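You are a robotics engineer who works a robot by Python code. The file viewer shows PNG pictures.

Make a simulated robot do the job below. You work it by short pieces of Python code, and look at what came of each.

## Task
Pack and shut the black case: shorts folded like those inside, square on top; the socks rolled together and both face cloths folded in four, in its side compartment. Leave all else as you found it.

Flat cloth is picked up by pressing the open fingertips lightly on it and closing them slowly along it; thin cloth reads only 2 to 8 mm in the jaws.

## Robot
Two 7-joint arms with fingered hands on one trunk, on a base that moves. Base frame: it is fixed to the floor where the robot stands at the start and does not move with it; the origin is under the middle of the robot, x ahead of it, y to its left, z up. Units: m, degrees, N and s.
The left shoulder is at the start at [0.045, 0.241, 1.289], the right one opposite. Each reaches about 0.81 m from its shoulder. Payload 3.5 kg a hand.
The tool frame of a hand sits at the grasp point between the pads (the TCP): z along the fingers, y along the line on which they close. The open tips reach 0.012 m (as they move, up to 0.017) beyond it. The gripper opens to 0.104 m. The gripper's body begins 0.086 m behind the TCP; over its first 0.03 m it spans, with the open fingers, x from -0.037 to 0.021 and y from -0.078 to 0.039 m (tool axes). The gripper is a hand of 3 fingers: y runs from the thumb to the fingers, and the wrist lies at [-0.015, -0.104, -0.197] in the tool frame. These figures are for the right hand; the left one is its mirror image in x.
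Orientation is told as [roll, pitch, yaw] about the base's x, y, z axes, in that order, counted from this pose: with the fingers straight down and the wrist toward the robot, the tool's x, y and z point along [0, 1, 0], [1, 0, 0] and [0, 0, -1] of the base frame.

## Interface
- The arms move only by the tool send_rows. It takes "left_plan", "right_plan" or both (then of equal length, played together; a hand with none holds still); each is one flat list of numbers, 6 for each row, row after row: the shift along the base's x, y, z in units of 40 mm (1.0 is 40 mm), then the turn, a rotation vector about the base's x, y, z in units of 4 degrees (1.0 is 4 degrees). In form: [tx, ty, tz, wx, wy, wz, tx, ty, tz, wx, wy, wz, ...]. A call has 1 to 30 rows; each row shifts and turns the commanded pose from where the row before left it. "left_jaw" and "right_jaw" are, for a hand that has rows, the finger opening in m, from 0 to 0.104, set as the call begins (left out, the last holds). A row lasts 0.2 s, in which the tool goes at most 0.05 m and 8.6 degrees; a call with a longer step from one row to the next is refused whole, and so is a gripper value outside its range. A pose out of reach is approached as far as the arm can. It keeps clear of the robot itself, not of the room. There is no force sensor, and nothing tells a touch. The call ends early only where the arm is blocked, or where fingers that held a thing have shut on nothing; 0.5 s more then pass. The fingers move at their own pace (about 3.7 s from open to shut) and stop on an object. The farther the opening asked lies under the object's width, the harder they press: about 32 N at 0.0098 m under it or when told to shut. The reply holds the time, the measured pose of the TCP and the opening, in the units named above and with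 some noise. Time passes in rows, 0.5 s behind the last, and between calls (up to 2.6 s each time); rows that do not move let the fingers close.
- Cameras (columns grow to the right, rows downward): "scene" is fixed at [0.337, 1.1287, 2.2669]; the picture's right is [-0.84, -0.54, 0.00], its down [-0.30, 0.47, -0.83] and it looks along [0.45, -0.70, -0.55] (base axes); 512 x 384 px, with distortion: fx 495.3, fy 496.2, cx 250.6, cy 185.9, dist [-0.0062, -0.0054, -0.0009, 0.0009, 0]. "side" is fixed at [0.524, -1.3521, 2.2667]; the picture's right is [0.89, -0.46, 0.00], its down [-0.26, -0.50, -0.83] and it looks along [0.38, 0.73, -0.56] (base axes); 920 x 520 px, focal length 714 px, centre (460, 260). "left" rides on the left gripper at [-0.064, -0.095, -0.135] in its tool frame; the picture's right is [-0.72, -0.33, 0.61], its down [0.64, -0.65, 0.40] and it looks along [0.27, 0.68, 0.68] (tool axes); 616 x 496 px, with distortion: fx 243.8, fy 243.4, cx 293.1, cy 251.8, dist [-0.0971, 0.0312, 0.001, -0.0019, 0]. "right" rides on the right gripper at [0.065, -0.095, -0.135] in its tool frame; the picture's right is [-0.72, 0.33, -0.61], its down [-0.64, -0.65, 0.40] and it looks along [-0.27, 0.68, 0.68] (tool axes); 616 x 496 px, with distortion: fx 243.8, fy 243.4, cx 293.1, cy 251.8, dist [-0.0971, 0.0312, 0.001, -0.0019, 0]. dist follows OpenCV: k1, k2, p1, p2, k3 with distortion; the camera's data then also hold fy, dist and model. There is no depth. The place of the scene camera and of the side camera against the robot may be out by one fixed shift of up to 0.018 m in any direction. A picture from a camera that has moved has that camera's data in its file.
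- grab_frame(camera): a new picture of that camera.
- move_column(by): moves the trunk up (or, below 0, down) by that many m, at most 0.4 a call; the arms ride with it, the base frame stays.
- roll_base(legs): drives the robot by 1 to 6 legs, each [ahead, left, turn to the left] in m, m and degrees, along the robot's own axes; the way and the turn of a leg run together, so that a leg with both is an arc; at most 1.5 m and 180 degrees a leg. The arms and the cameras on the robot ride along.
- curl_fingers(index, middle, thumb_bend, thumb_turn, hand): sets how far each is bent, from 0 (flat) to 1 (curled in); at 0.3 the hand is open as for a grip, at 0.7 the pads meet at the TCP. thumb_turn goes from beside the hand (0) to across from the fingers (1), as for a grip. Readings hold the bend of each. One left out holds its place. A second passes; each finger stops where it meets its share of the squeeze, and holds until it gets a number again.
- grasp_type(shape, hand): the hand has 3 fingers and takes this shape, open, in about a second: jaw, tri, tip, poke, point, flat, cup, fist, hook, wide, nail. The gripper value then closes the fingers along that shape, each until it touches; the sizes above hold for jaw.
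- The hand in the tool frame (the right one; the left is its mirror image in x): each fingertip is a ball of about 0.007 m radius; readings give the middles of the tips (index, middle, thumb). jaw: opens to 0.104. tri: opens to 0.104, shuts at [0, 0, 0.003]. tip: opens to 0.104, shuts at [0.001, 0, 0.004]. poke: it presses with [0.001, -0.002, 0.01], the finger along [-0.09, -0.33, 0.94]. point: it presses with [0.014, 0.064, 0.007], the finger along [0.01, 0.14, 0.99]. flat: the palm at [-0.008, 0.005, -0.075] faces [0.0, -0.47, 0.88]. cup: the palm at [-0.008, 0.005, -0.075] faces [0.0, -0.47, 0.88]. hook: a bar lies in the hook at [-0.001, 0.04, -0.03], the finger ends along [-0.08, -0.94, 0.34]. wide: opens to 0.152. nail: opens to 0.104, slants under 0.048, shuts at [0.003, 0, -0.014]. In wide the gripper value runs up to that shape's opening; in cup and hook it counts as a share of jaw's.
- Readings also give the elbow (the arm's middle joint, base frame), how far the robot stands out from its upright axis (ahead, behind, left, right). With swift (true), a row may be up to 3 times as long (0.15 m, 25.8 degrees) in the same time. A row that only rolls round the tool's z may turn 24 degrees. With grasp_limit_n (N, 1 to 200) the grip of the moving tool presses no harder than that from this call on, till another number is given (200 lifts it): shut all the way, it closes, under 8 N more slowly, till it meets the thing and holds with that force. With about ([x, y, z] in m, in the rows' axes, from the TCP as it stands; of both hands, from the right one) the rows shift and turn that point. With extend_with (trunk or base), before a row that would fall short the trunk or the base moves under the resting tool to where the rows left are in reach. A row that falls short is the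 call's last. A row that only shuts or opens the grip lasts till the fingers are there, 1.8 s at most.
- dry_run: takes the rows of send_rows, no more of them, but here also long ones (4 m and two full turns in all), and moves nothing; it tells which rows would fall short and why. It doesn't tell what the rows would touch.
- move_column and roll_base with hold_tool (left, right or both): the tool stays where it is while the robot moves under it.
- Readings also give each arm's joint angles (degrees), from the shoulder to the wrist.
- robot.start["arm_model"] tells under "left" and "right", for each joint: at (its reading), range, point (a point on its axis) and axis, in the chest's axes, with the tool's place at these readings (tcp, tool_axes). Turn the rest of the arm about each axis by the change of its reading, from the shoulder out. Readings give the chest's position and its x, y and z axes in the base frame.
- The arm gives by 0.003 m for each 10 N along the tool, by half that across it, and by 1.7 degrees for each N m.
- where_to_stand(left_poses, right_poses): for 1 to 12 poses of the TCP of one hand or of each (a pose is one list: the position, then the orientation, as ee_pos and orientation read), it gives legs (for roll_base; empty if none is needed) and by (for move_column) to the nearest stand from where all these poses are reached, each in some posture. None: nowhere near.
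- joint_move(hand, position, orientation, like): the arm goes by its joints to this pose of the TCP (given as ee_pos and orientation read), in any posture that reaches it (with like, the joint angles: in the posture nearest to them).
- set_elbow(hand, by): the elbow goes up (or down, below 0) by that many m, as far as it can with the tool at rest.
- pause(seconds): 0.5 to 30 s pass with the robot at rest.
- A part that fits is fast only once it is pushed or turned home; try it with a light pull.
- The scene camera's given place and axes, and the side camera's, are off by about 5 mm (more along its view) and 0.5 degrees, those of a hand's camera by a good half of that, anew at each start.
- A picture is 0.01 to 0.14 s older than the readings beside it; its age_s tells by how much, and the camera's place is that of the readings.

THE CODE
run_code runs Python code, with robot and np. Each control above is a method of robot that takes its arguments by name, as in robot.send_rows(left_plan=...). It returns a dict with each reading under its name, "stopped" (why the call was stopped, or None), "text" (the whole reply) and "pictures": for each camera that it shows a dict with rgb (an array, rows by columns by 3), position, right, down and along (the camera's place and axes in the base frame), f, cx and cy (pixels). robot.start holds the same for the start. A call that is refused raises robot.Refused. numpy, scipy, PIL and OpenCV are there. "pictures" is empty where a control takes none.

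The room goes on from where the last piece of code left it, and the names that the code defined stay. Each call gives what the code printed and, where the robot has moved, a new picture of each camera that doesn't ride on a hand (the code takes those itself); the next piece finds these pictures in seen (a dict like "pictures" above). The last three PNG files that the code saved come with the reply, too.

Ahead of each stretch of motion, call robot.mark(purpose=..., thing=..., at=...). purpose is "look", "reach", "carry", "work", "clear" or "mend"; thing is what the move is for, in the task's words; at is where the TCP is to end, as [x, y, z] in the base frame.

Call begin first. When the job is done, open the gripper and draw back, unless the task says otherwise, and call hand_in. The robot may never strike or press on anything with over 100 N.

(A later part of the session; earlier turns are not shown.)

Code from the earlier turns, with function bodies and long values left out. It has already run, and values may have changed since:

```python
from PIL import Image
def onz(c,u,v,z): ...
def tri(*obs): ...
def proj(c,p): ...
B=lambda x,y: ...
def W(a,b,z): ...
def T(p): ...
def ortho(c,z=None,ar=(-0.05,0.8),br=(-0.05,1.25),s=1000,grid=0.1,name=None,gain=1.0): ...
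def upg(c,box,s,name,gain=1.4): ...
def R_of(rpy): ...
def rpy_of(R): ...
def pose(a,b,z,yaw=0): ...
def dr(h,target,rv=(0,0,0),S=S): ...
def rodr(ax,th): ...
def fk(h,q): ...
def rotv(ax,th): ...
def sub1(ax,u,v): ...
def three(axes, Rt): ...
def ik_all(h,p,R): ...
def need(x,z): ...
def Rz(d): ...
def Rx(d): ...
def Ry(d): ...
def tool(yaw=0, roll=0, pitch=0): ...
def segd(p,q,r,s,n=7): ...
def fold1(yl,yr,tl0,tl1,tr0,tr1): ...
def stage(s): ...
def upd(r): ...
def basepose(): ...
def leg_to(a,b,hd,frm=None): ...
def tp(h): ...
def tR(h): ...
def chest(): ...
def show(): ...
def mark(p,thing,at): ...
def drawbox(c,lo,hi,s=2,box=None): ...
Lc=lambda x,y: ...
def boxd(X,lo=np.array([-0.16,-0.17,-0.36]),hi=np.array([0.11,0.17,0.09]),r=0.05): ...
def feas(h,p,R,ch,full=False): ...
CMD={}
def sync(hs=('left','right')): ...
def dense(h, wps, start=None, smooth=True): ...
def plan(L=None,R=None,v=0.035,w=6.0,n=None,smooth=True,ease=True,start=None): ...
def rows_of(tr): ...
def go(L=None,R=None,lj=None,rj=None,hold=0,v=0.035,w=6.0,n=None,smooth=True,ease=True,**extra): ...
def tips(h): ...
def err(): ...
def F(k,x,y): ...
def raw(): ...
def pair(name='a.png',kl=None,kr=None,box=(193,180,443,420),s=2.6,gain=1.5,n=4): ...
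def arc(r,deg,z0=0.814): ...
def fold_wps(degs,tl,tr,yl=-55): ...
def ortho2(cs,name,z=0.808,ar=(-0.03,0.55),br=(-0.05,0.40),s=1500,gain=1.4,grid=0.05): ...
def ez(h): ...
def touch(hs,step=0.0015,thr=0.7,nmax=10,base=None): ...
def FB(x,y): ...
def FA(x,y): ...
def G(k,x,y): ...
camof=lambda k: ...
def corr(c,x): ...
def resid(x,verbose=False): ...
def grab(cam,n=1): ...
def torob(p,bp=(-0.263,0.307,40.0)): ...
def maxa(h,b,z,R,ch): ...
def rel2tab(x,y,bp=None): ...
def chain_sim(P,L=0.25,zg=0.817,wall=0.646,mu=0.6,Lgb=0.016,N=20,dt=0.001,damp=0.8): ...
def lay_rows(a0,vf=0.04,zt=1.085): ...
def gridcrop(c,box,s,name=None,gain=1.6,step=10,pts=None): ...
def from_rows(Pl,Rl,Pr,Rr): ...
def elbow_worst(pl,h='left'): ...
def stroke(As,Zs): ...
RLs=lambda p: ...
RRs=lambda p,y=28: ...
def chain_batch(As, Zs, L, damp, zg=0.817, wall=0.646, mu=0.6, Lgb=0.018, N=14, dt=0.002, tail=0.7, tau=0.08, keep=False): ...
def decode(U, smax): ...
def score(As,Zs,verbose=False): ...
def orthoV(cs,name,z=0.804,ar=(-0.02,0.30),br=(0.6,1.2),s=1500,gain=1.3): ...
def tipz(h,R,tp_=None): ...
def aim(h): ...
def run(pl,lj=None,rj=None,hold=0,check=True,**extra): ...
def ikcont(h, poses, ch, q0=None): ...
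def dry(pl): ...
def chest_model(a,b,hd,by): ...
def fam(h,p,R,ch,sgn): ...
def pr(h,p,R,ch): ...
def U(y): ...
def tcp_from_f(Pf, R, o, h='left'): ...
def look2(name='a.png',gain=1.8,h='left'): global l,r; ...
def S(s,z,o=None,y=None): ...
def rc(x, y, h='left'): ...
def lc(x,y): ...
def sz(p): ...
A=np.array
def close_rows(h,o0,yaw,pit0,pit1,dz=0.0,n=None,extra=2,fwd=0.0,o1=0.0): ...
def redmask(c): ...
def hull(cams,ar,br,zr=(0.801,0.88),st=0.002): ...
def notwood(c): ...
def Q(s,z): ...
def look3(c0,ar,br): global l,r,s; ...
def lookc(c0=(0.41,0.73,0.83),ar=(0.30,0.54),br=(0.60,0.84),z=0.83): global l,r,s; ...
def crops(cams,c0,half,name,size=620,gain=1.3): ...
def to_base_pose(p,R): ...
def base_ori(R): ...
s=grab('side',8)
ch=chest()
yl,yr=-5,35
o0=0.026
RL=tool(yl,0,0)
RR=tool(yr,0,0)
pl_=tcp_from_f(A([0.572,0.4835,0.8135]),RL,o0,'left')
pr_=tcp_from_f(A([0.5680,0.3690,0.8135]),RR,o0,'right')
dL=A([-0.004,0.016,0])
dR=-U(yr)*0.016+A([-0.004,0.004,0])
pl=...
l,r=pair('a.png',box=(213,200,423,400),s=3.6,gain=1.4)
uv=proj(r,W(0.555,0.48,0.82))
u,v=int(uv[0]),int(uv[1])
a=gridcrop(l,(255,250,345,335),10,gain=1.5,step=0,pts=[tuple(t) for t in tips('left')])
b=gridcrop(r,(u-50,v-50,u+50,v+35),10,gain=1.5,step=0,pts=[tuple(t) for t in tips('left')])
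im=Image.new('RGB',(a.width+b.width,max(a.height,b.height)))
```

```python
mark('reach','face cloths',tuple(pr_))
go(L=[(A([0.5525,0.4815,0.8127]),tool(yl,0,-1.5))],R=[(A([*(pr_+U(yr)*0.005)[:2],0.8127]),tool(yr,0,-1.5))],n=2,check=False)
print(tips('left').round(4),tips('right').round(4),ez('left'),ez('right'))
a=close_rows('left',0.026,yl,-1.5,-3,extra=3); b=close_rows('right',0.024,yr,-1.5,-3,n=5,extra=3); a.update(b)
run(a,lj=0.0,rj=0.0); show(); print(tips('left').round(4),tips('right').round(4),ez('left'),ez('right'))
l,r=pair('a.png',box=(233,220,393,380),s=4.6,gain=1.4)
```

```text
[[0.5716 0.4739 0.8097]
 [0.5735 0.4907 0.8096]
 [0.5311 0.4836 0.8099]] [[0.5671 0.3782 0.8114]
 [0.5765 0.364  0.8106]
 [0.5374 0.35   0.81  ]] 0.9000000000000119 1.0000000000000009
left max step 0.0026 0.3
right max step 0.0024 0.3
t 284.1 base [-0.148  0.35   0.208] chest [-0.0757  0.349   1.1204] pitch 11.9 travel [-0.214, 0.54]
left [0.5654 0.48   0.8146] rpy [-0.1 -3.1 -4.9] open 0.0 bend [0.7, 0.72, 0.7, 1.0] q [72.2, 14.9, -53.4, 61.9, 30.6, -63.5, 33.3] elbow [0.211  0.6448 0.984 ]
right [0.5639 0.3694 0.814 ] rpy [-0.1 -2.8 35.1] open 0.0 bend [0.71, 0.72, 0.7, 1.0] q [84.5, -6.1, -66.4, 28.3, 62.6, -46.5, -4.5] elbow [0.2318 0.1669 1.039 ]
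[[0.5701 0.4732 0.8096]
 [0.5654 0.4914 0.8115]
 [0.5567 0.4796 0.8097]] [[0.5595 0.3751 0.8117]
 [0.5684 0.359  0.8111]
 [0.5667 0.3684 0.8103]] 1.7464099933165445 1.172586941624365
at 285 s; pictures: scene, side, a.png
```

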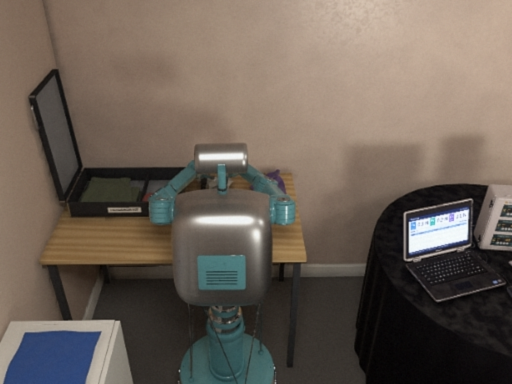

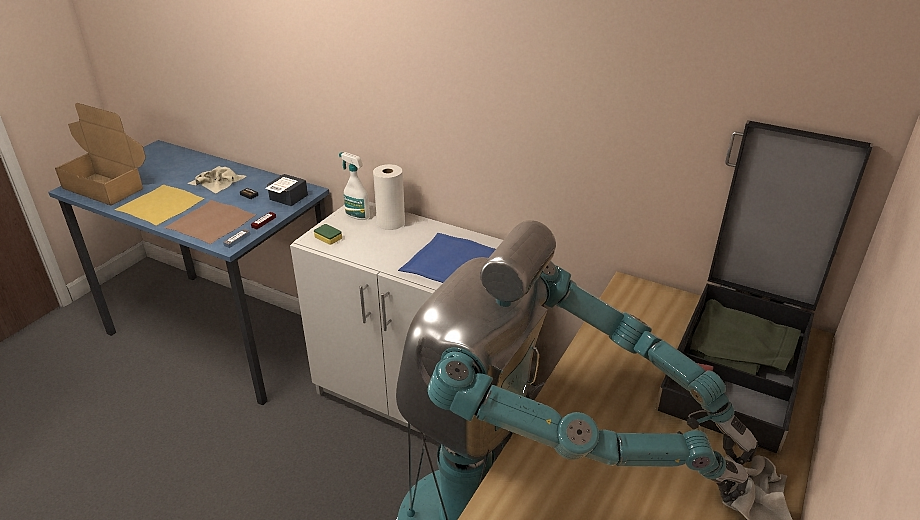

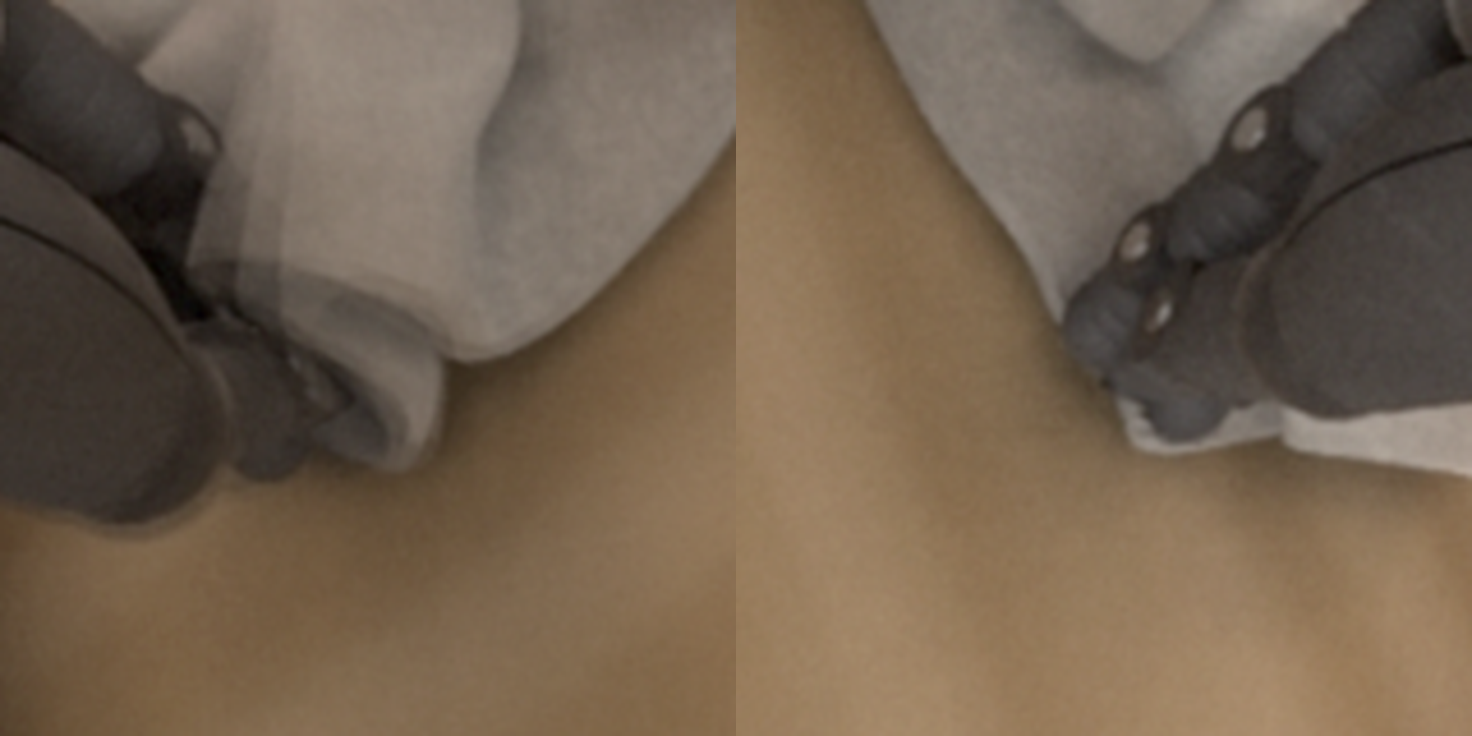

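```python
l=grab('left',4); r=grab('right',4)
def both(name='a.png',gain=1.5):
    ims=[]
    for h,m,o in (('left',l,r),('right',r,l)):
        ims.append(gridcrop(m,(250,250,340,340) if h=='left' else (246,250,336,340),5.2,gain=gain,step=0))
        uv=proj(o,W(*tp(h))); u,v=int(uv[0]),int(uv[1]); ims.append(gridcrop(o,(u-40,v-45,u+40,v+35),5.85,gain=gain,step=0))
    im=Image.new('RGB',(sum(i.width for i in ims),max(i.height for i in ims))); x=0
    for i in ims: im.paste(i,(x,0)); x+=i.width
    im.save(name)
both()
ortho2([l,r],'o.png',z=0.805,ar=(0.50,0.64),br=(0.32,0.53),s=4300,gain=1.4,grid=0.01)
```

```text
at 285 s; pictures: a.png, o.png
```

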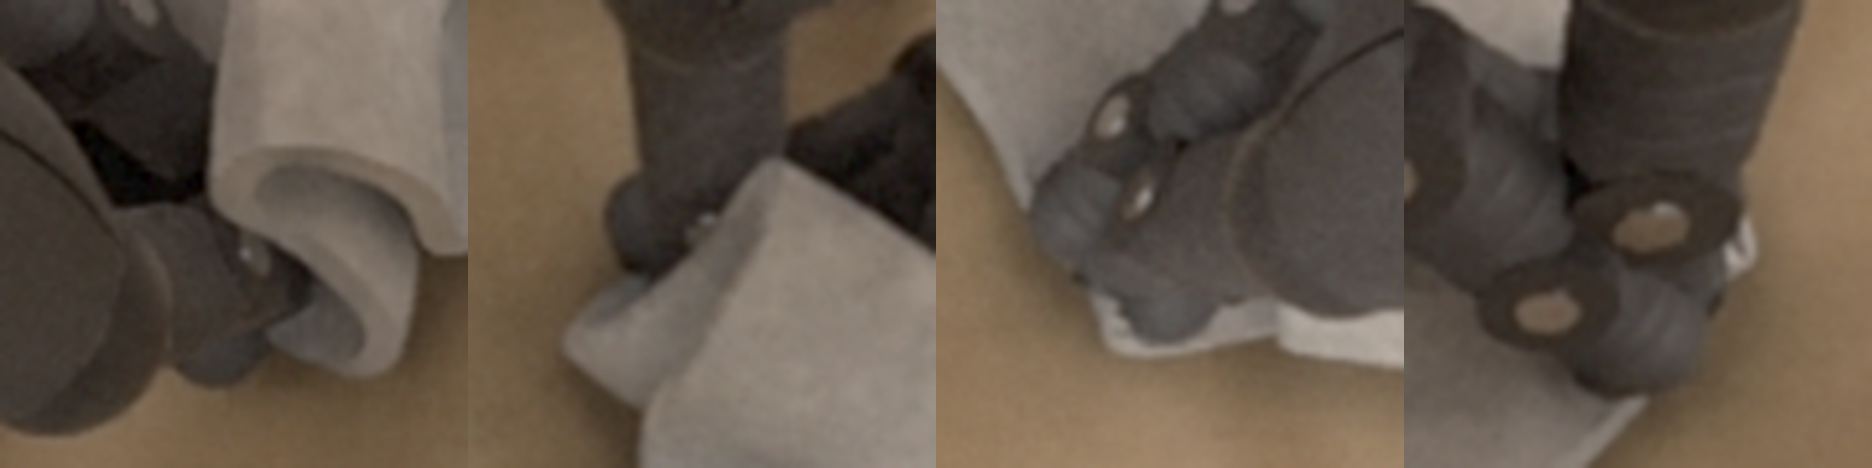

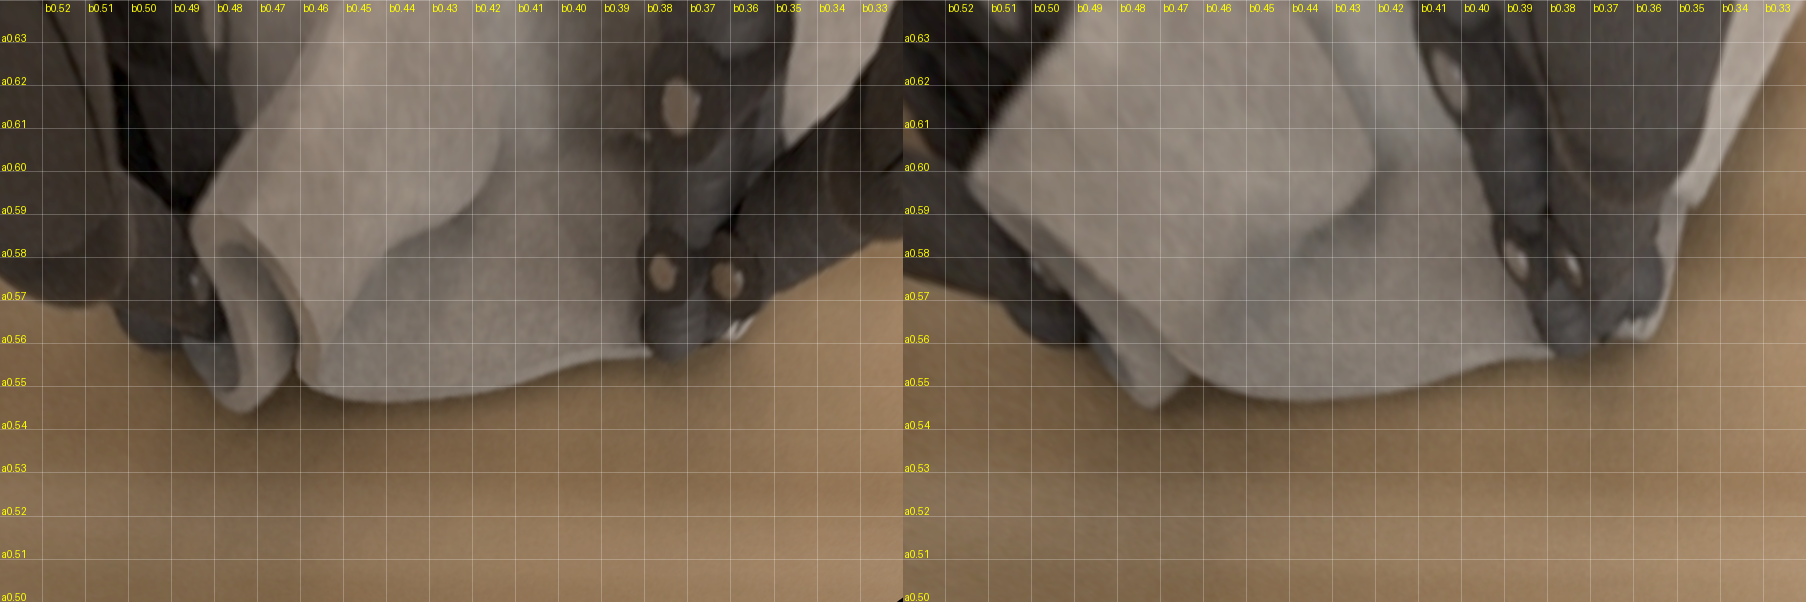

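```python
mark('work','face cloths',(0.53,0.42,0.845))
go(L=[(CMD['left'][0]+[-0.025,0.006,0.03],None)],R=[(CMD['right'][0]+[-0.025,-0.012,0.03],None)],v=0.012); show()
l=grab('left',3); r=grab('right',3); both()
ortho2([l,r],'o.png',z=0.805,ar=(0.46,0.70),br=(0.29,0.55),s=3400,gain=1.4,grid=0.02)
```

```text
t 286.2 base [-0.148  0.35   0.208] chest [-0.0747  0.349   1.1203] pitch 11.9 travel [-0.214, 0.54]
left [0.5402 0.4868 0.8419] rpy [-0.1 -2.8 -4.9] open 0.0 bend [0.7, 0.74, 0.74, 1.0] q [71.1, 20.0, -52.4, 74.7, 31.2, -71.4, 36.4] elbow [0.2031 0.6713 0.982 ]
right [0.5402 0.3566 0.8415] rpy [-0.1 -2.6 35. ] open 0.0 bend [0.68, 0.72, 0.7, 1.0] q [86.7, 6.4, -76.5, 52.8, 63.0, -51.0, 12.5] elbow [0.2391 0.1026 1.043 ]
at 286 s; pictures: scene, side, a.png, o.png
```

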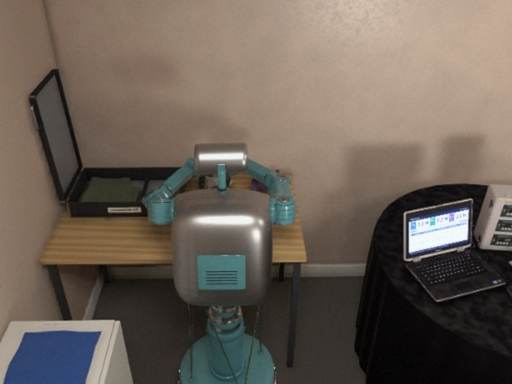

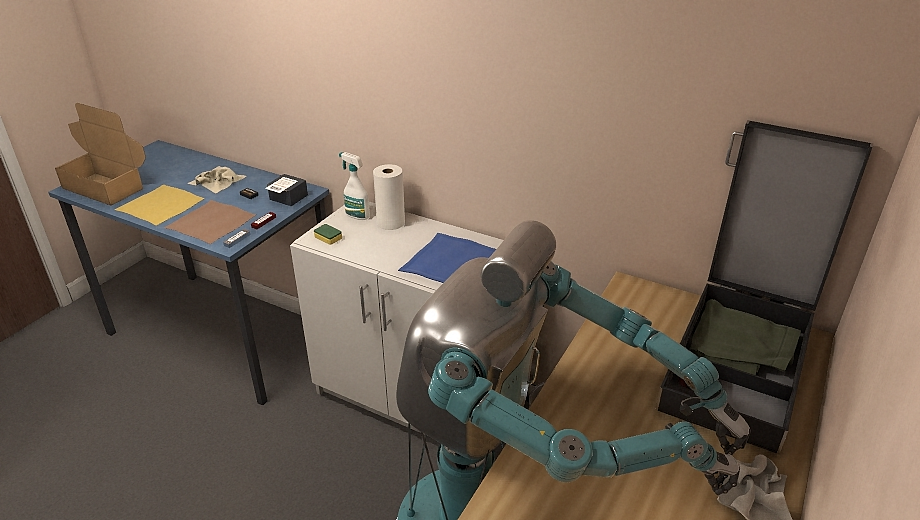

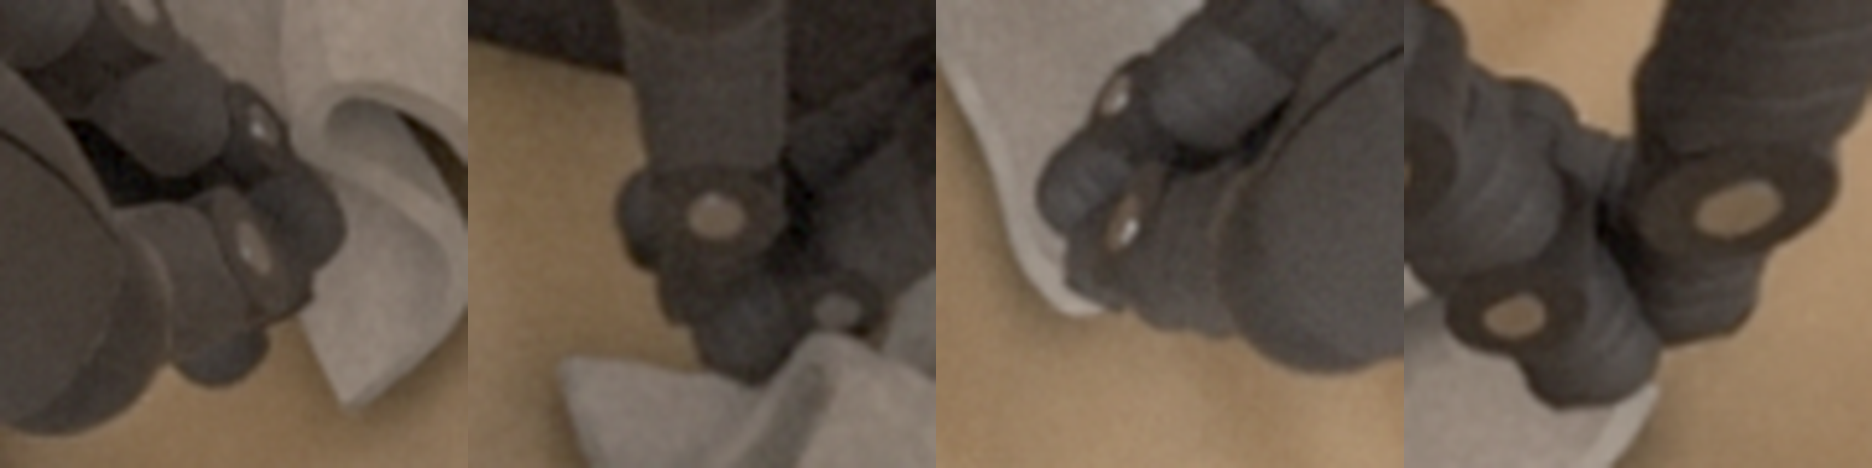

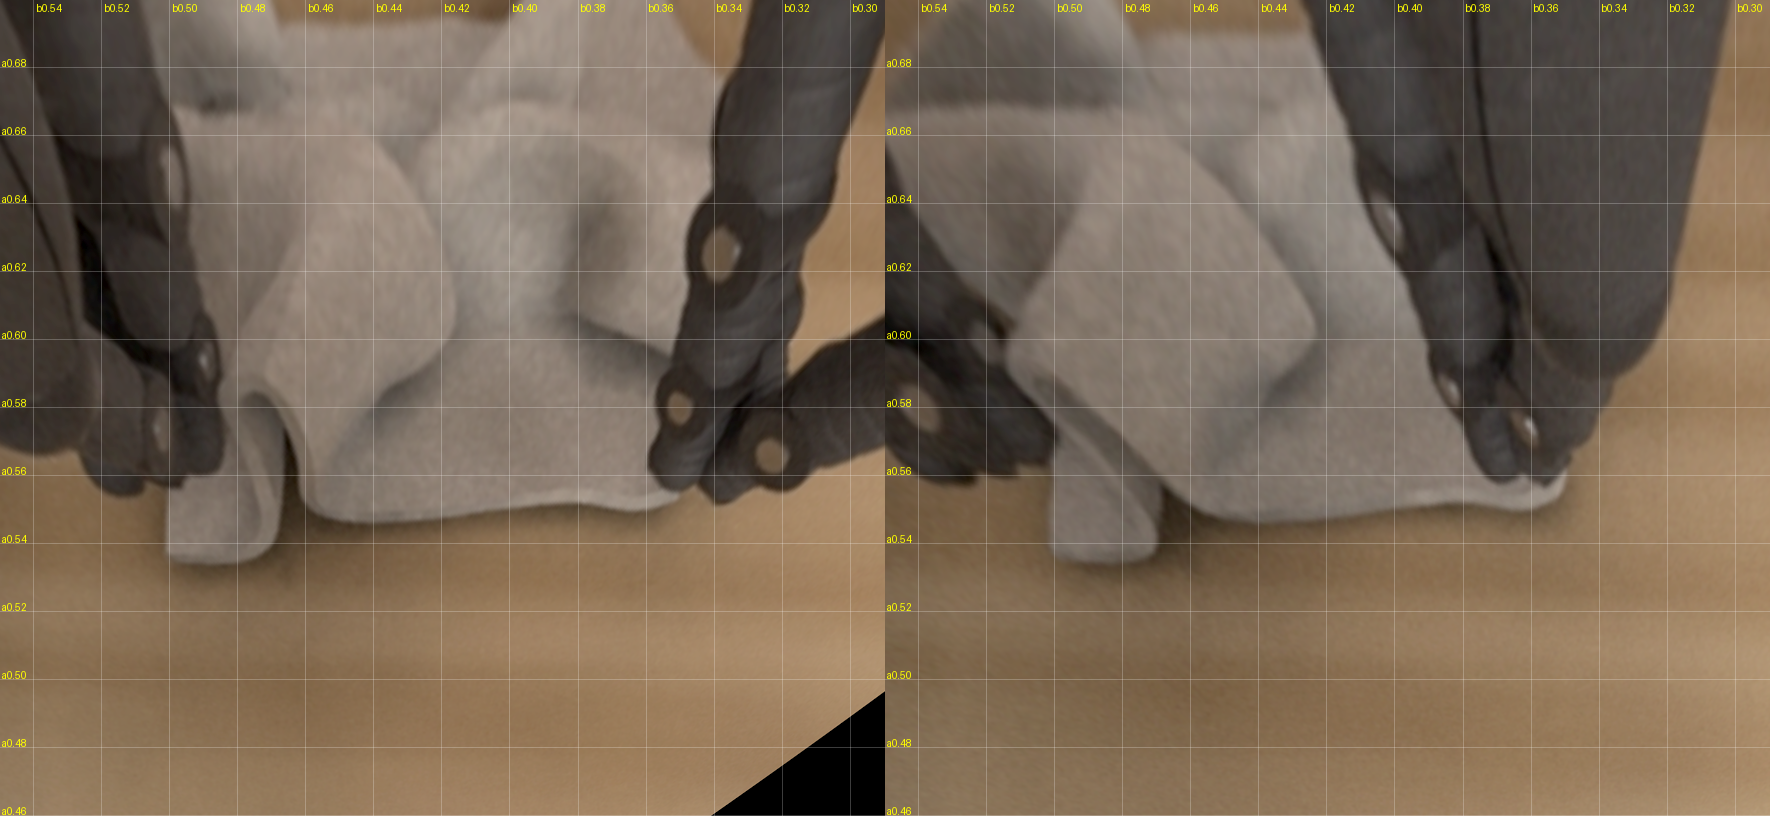

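```python
RLc=tool(yl,0,-2); RRc=tool(30,0,-2)
a0=A([0.553,0.486,0.8135]); b0=A([0.566,0.372,0.8135])
mark('mend','face cloths',tuple(b0))
go(L=[(a0+[0,0.002,0.012],RLc),(a0,RLc)],R=[(b0+[0,0,0.012],RRc),(b0,RRc)],v=0.010)
print(tips('left').round(4),tips('right').round(4),ez('left'),ez('right'))
l=grab('left',2); r=grab('right',2); both('b.png')
```

```text
[[0.5565 0.4802 0.8098]
 [0.5495 0.496  0.8129]
 [0.5526 0.4868 0.8138]] [[0.5617 0.3765 0.8118]
 [0.571  0.3621 0.8105]
 [0.5751 0.374  0.8156]] 0.39999999999995595 0.49999999999994493
at 289 s; pictures: scene, side, b.png
```

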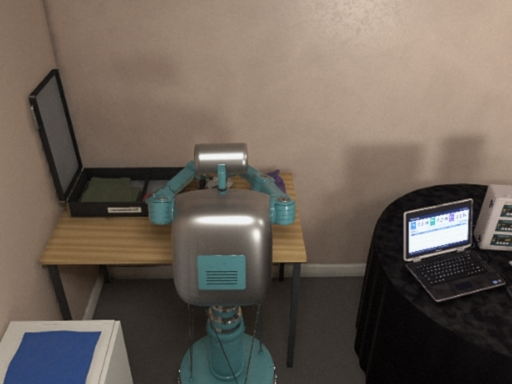

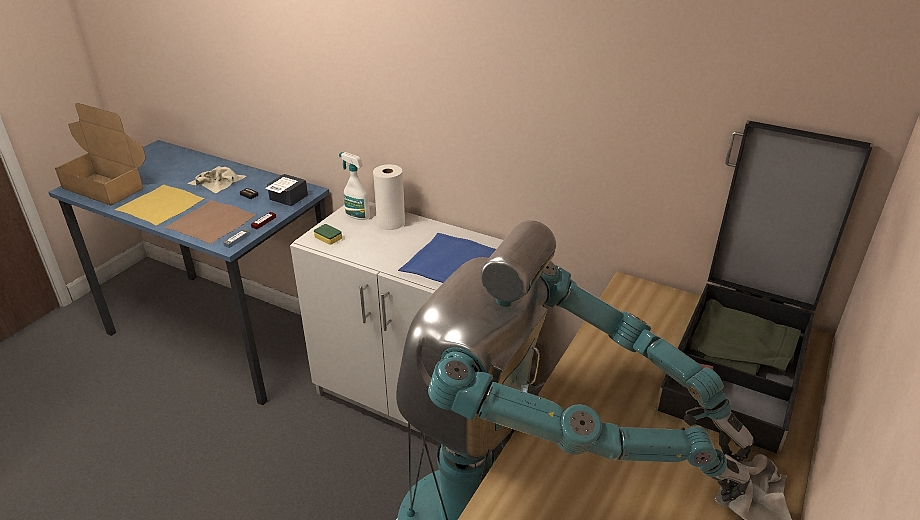

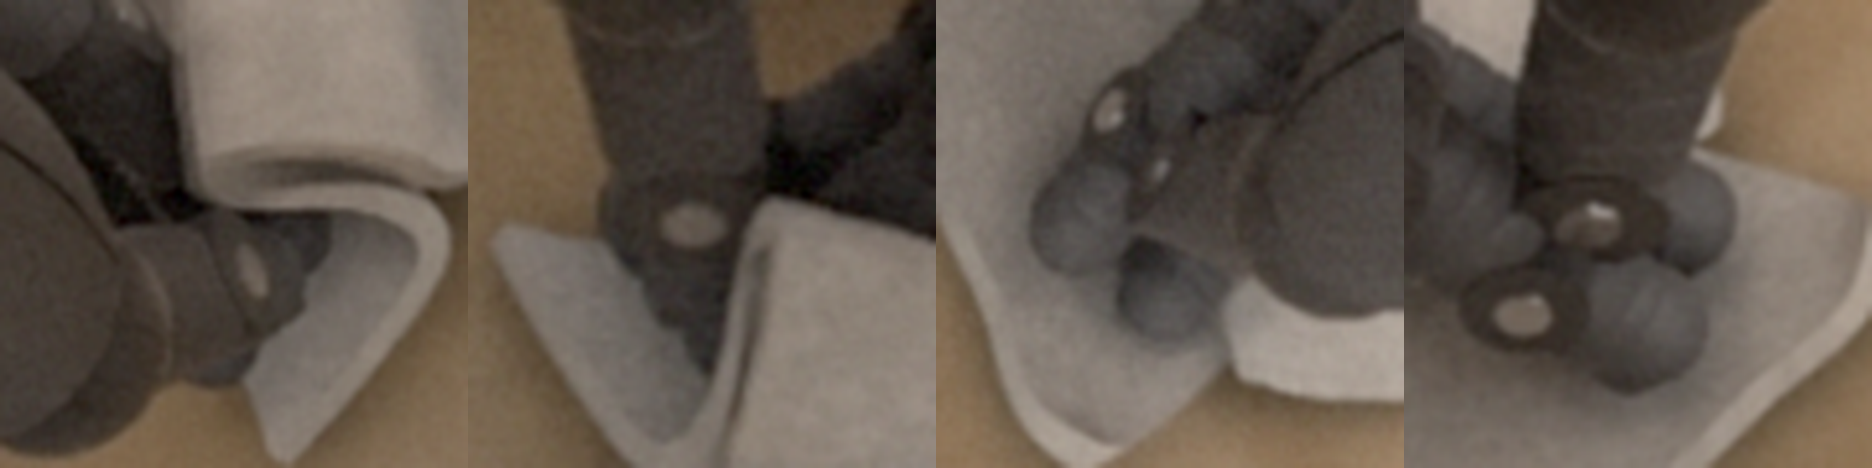

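```python
a1=A([0.415,0.487,0.8120]); b1=A([0.425,0.292,0.8122])
mark('work','face cloths',tuple(b1))
go(L=[(A([0.50,0.487,0.8124]),RLc),(a1,RLc)],R=[(A([0.515,0.335,0.8126]),RRc),(b1,RRc)],v=0.02); show()
print(tips('left').round(4),tips('right').round(4),ez('left'),ez('right'))
l=grab('left',4); r=grab('right',4); s=grab('side',6); both('b.png')
ortho2([l,r,s],'o.png',z=0.805,ar=(0.36,0.72),br=(0.20,0.56),s=1700,gain=1.4,grid=0.02)
```

```text
t 291.0 base [-0.148  0.35   0.208] chest [-0.0754  0.349   1.1206] pitch 11.9 travel [-0.214, 0.54]
left [0.4156 0.4871 0.8133] rpy [-0.2 -2.1 -4.9] open 0.0 bend [0.71, 0.73, 0.75, 1.0] q [57.2, 32.6, -54.4, 108.6, 25.7, -82.4, 51.6] elbow [0.146  0.7321 0.941 ]
right [0.4246 0.2913 0.8125] rpy [ 0.2 -2.  30. ] open 0.0 bend [0.72, 0.75, 0.7, 1.0] q [82.6, 31.2, -85.3, 98.4, 46.3, -57.1, 45.7] elbow [ 0.2031 -0.023   1.028 ]
[[0.418  0.4794 0.809 ]
 [0.4132 0.4981 0.8119]
 [0.4182 0.4868 0.8133]] [[0.4192 0.2964 0.8097]
 [0.4233 0.2795 0.8131]
 [0.4326 0.2946 0.8123]] 1.2999999999998568 0.300000000000078
at 291 s; pictures: scene, side, b.png, o.png
```

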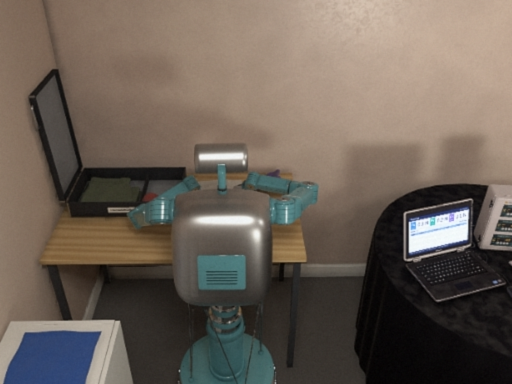

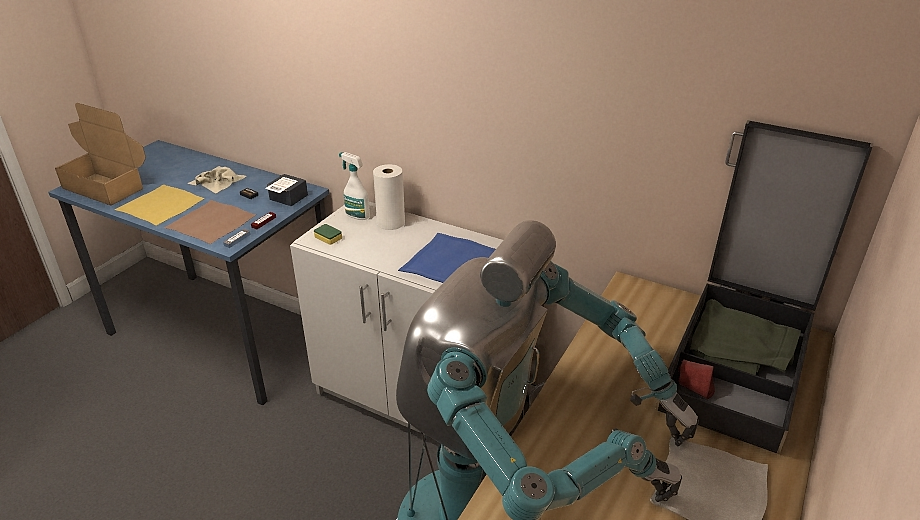

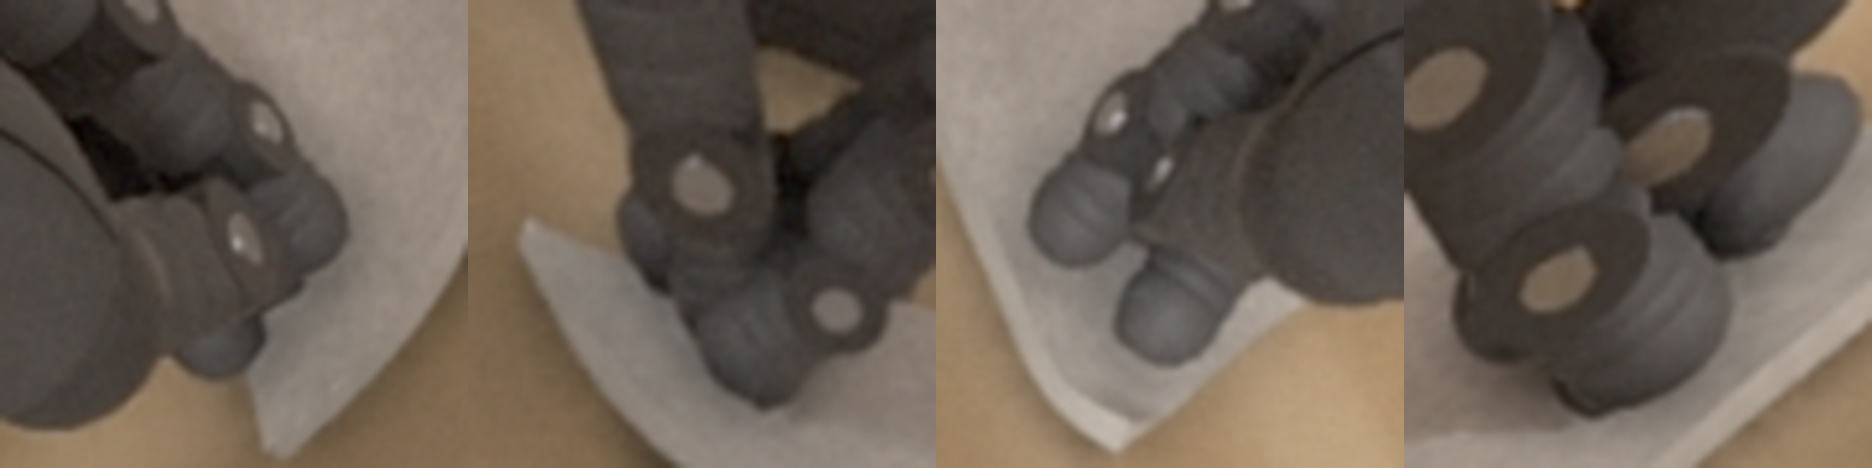

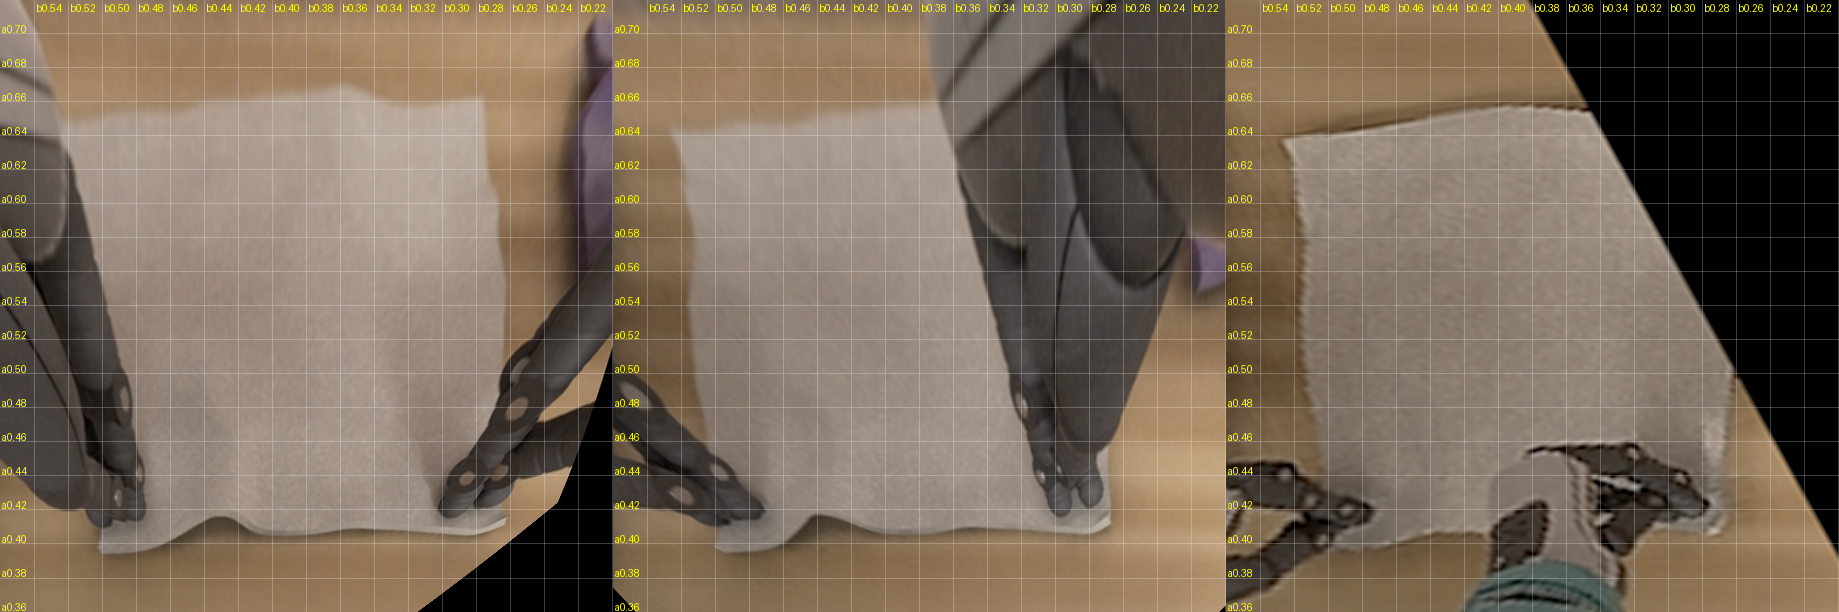

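```python
mark('reach','face cloths',(0.525,0.49,0.815))
pL=CMD['left'][0].copy(); pR=CMD['right'][0].copy()
go(L=[(pL+[0.005,0,0.03],None),(A([0.495,0.49,0.875]),tool(0,0,0))],R=[(pR+[0.005,0,0.03],tool(25,0,0)),(A([0.505,0.293,0.875]),tool(8,0,0))],lj=0.042,rj=0.042,v=0.02); show()
l=grab('left',5); r=grab('right',5); s=grab('side',6)
ortho2([l,r],'o.png',z=0.803,ar=(0.37,0.70),br=(0.23,0.56),s=2800,gain=1.4,grid=0.02)
```

```text
t 292.8 base [-0.148  0.35   0.208] chest [-0.075   0.3491  1.1208] pitch 11.9 travel [-0.214, 0.54]
left [0.495  0.4898 0.874 ] rpy [-0.2  0.2  0.1] open 0.0409 bend [0.54, 0.54, 0.55, 1.0] q [70.6, 23.2, -50.8, 88.2, 31.6, -85.6, 44.7] elbow [0.1987 0.6884 0.984 ]
right [0.5052 0.2925 0.8744] rpy [0.2 0.2 7.9] open 0.0413 bend [0.53, 0.53, 0.51, 1.0] q [90.7, 18.5, -81.2, 78.0, 49.2, -69.9, 55.1] elbow [0.2352 0.0396 1.064 ]
at 293 s; pictures: scene, side, o.png
```

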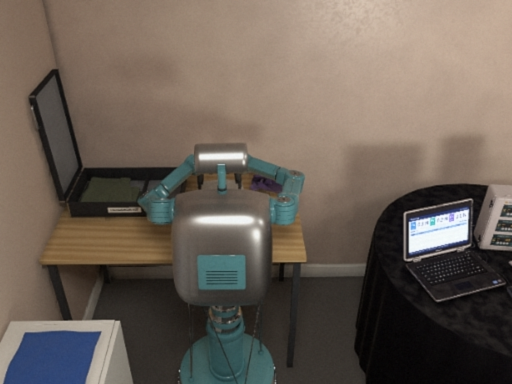

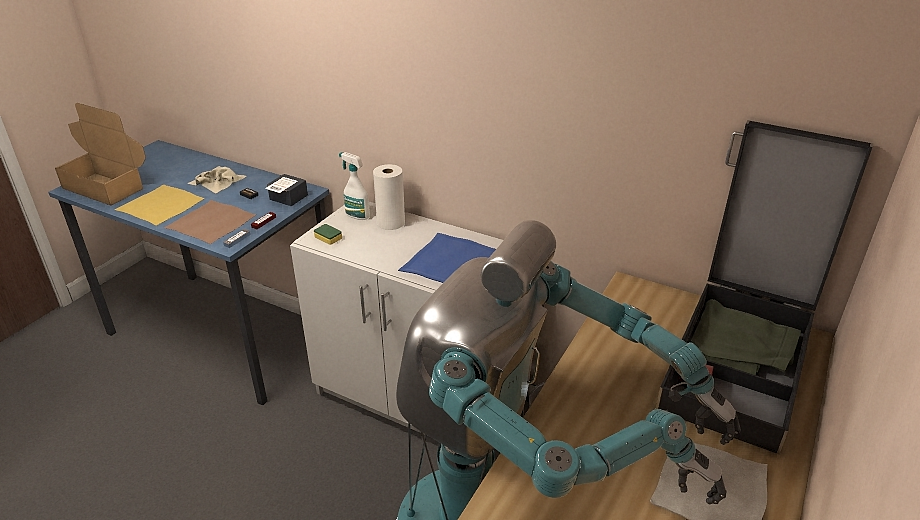

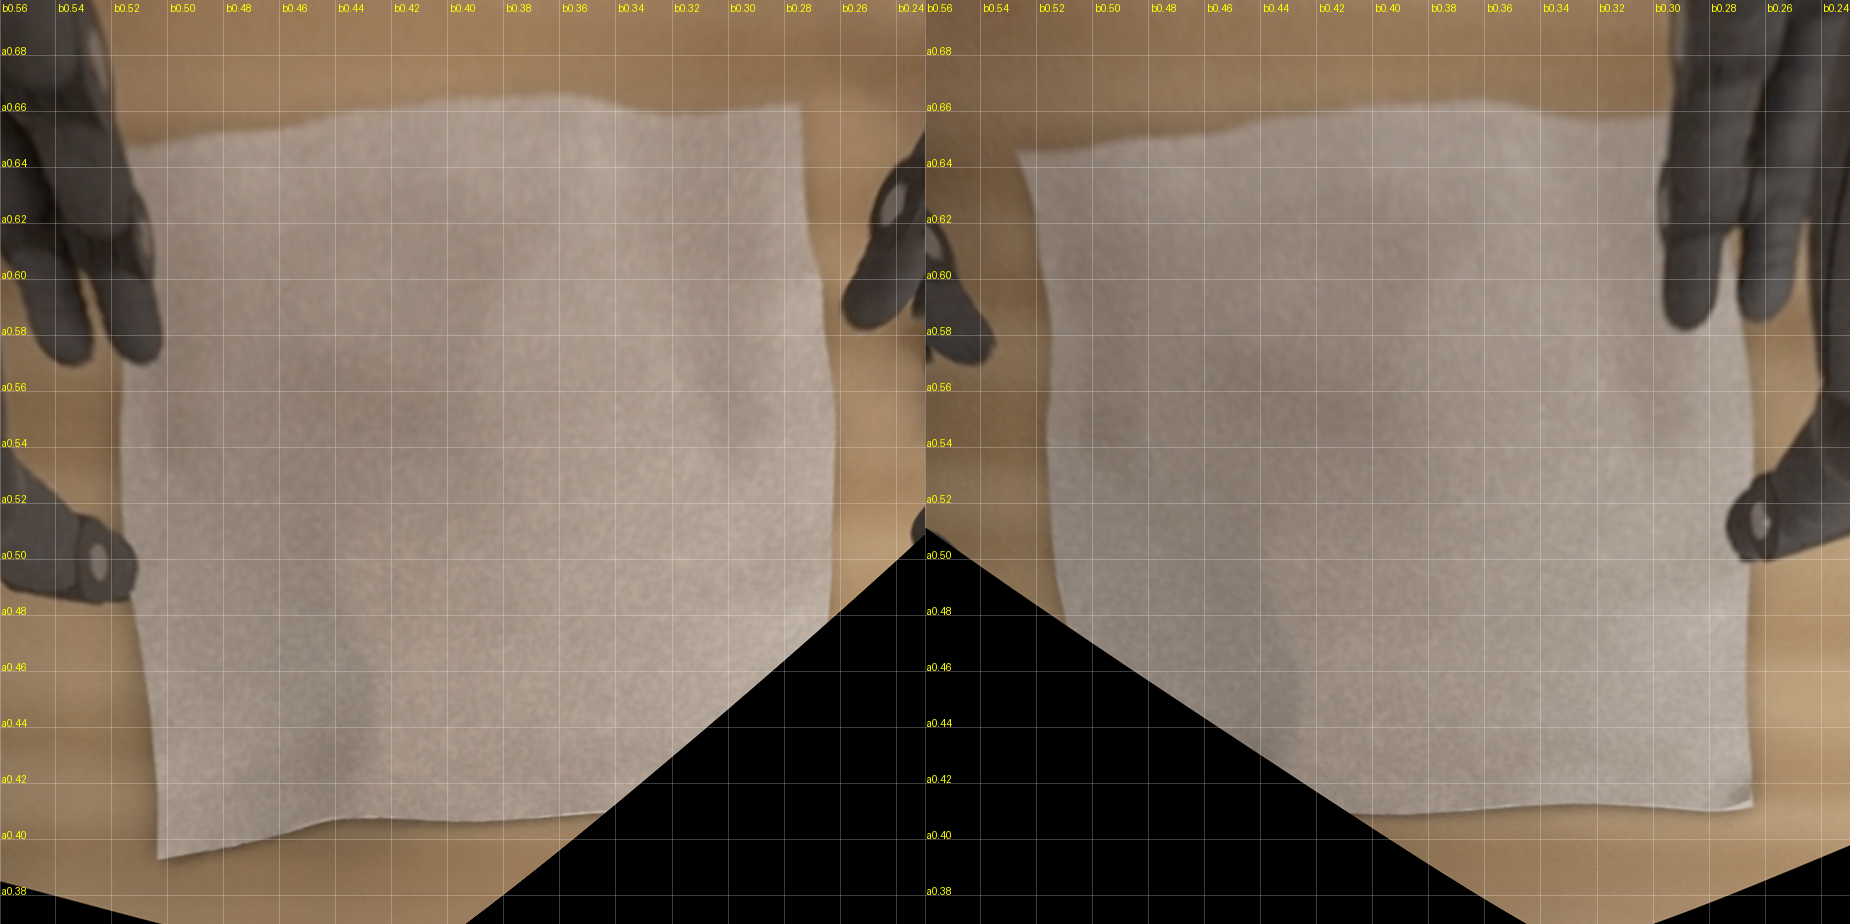

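```python
RL=tool(1,0,-1); RR=tool(7,0,-1)
a0=A([0.5215,0.490,0.8128]); b0=A([0.534,0.291,0.8128])
mark('reach','face cloths',tuple(a0))
go(L=[(a0+[-0.003,0,0.018],RL),(a0,RL)],R=[(b0+[-0.003,0,0.018],RR),(b0,RR)],v=[0.02,0.009])
print(tips('left').round(4),tips('right').round(4),ez('left'),ez('right'))
```

```text
[[0.5483 0.4847 0.8103]
 [0.5481 0.501  0.8109]
 [0.4916 0.4892 0.8104]] [[0.5615 0.2998 0.8104]
 [0.5636 0.2837 0.8108]
 [0.5068 0.2867 0.8112]] 1.5000000000000568 1.5000000000001679
at 294 s; pictures: scene, side
```

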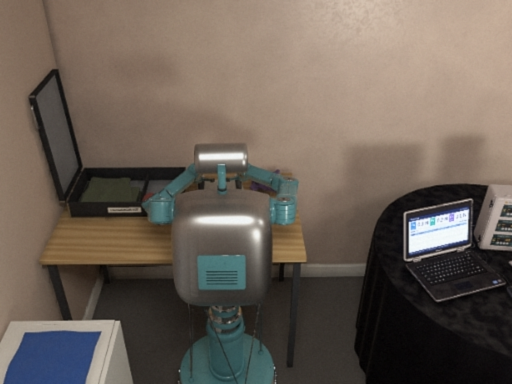

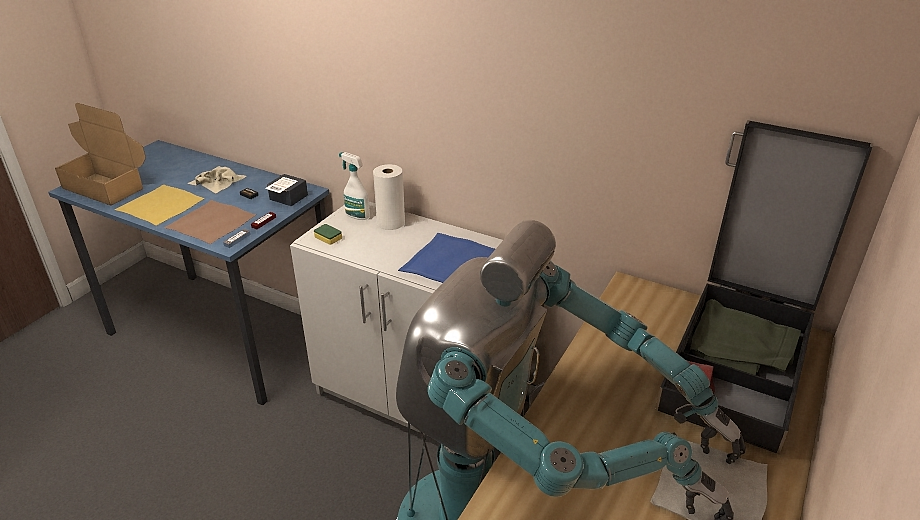

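```python
mark('work','face cloths',tuple(a0))
run(from_rows([a0]*9,[RL]*9,[b0]*9,[RR]*9),lj=0.0,rj=0.0); show(); print(tips('left').round(4),tips('right').round(4),ez('left'),ez('right'))
l=grab('left',3); r=grab('right',3); both('a.png')
ortho2([l,r],'o.png',z=0.804,ar=(0.37,0.70),br=(0.23,0.56),s=2400,gain=1.4,grid=0.02)
```

```text
left max step 0.0 0.0
right max step 0.0 0.0
t 298.4 base [-0.148  0.35   0.208] chest [-0.0762  0.349   1.1209] pitch 11.8 travel [-0.214, 0.54]
left [0.5212 0.4894 0.8157] rpy [-0.4 -1.2  1.3] open 0.0 bend [0.7, 0.71, 0.69, 1.0] q [67.2, 20.0, -52.5, 77.5, 26.4, -74.5, 44.1] elbow [0.1937 0.6715 0.965 ]
right [0.5344 0.2917 0.8159] rpy [ 0.2 -0.9  6.9] open 0.0 bend [0.69, 0.71, 0.68, 1.0] q [85.4, 13.5, -82.2, 64.8, 44.8, -60.6, 52.4] elbow [0.2332 0.0659 1.035 ]
[[0.5238 0.4829 0.8118]
 [0.5227 0.4986 0.8127]
 [0.5095 0.4884 0.8118]] [[0.5377 0.2989 0.8118]
 [0.5371 0.2826 0.8114]
 [0.523  0.2905 0.8129]] 2.9000000000000137 3.0999999999999917
at 298 s; pictures: scene, side, a.png, o.png
```

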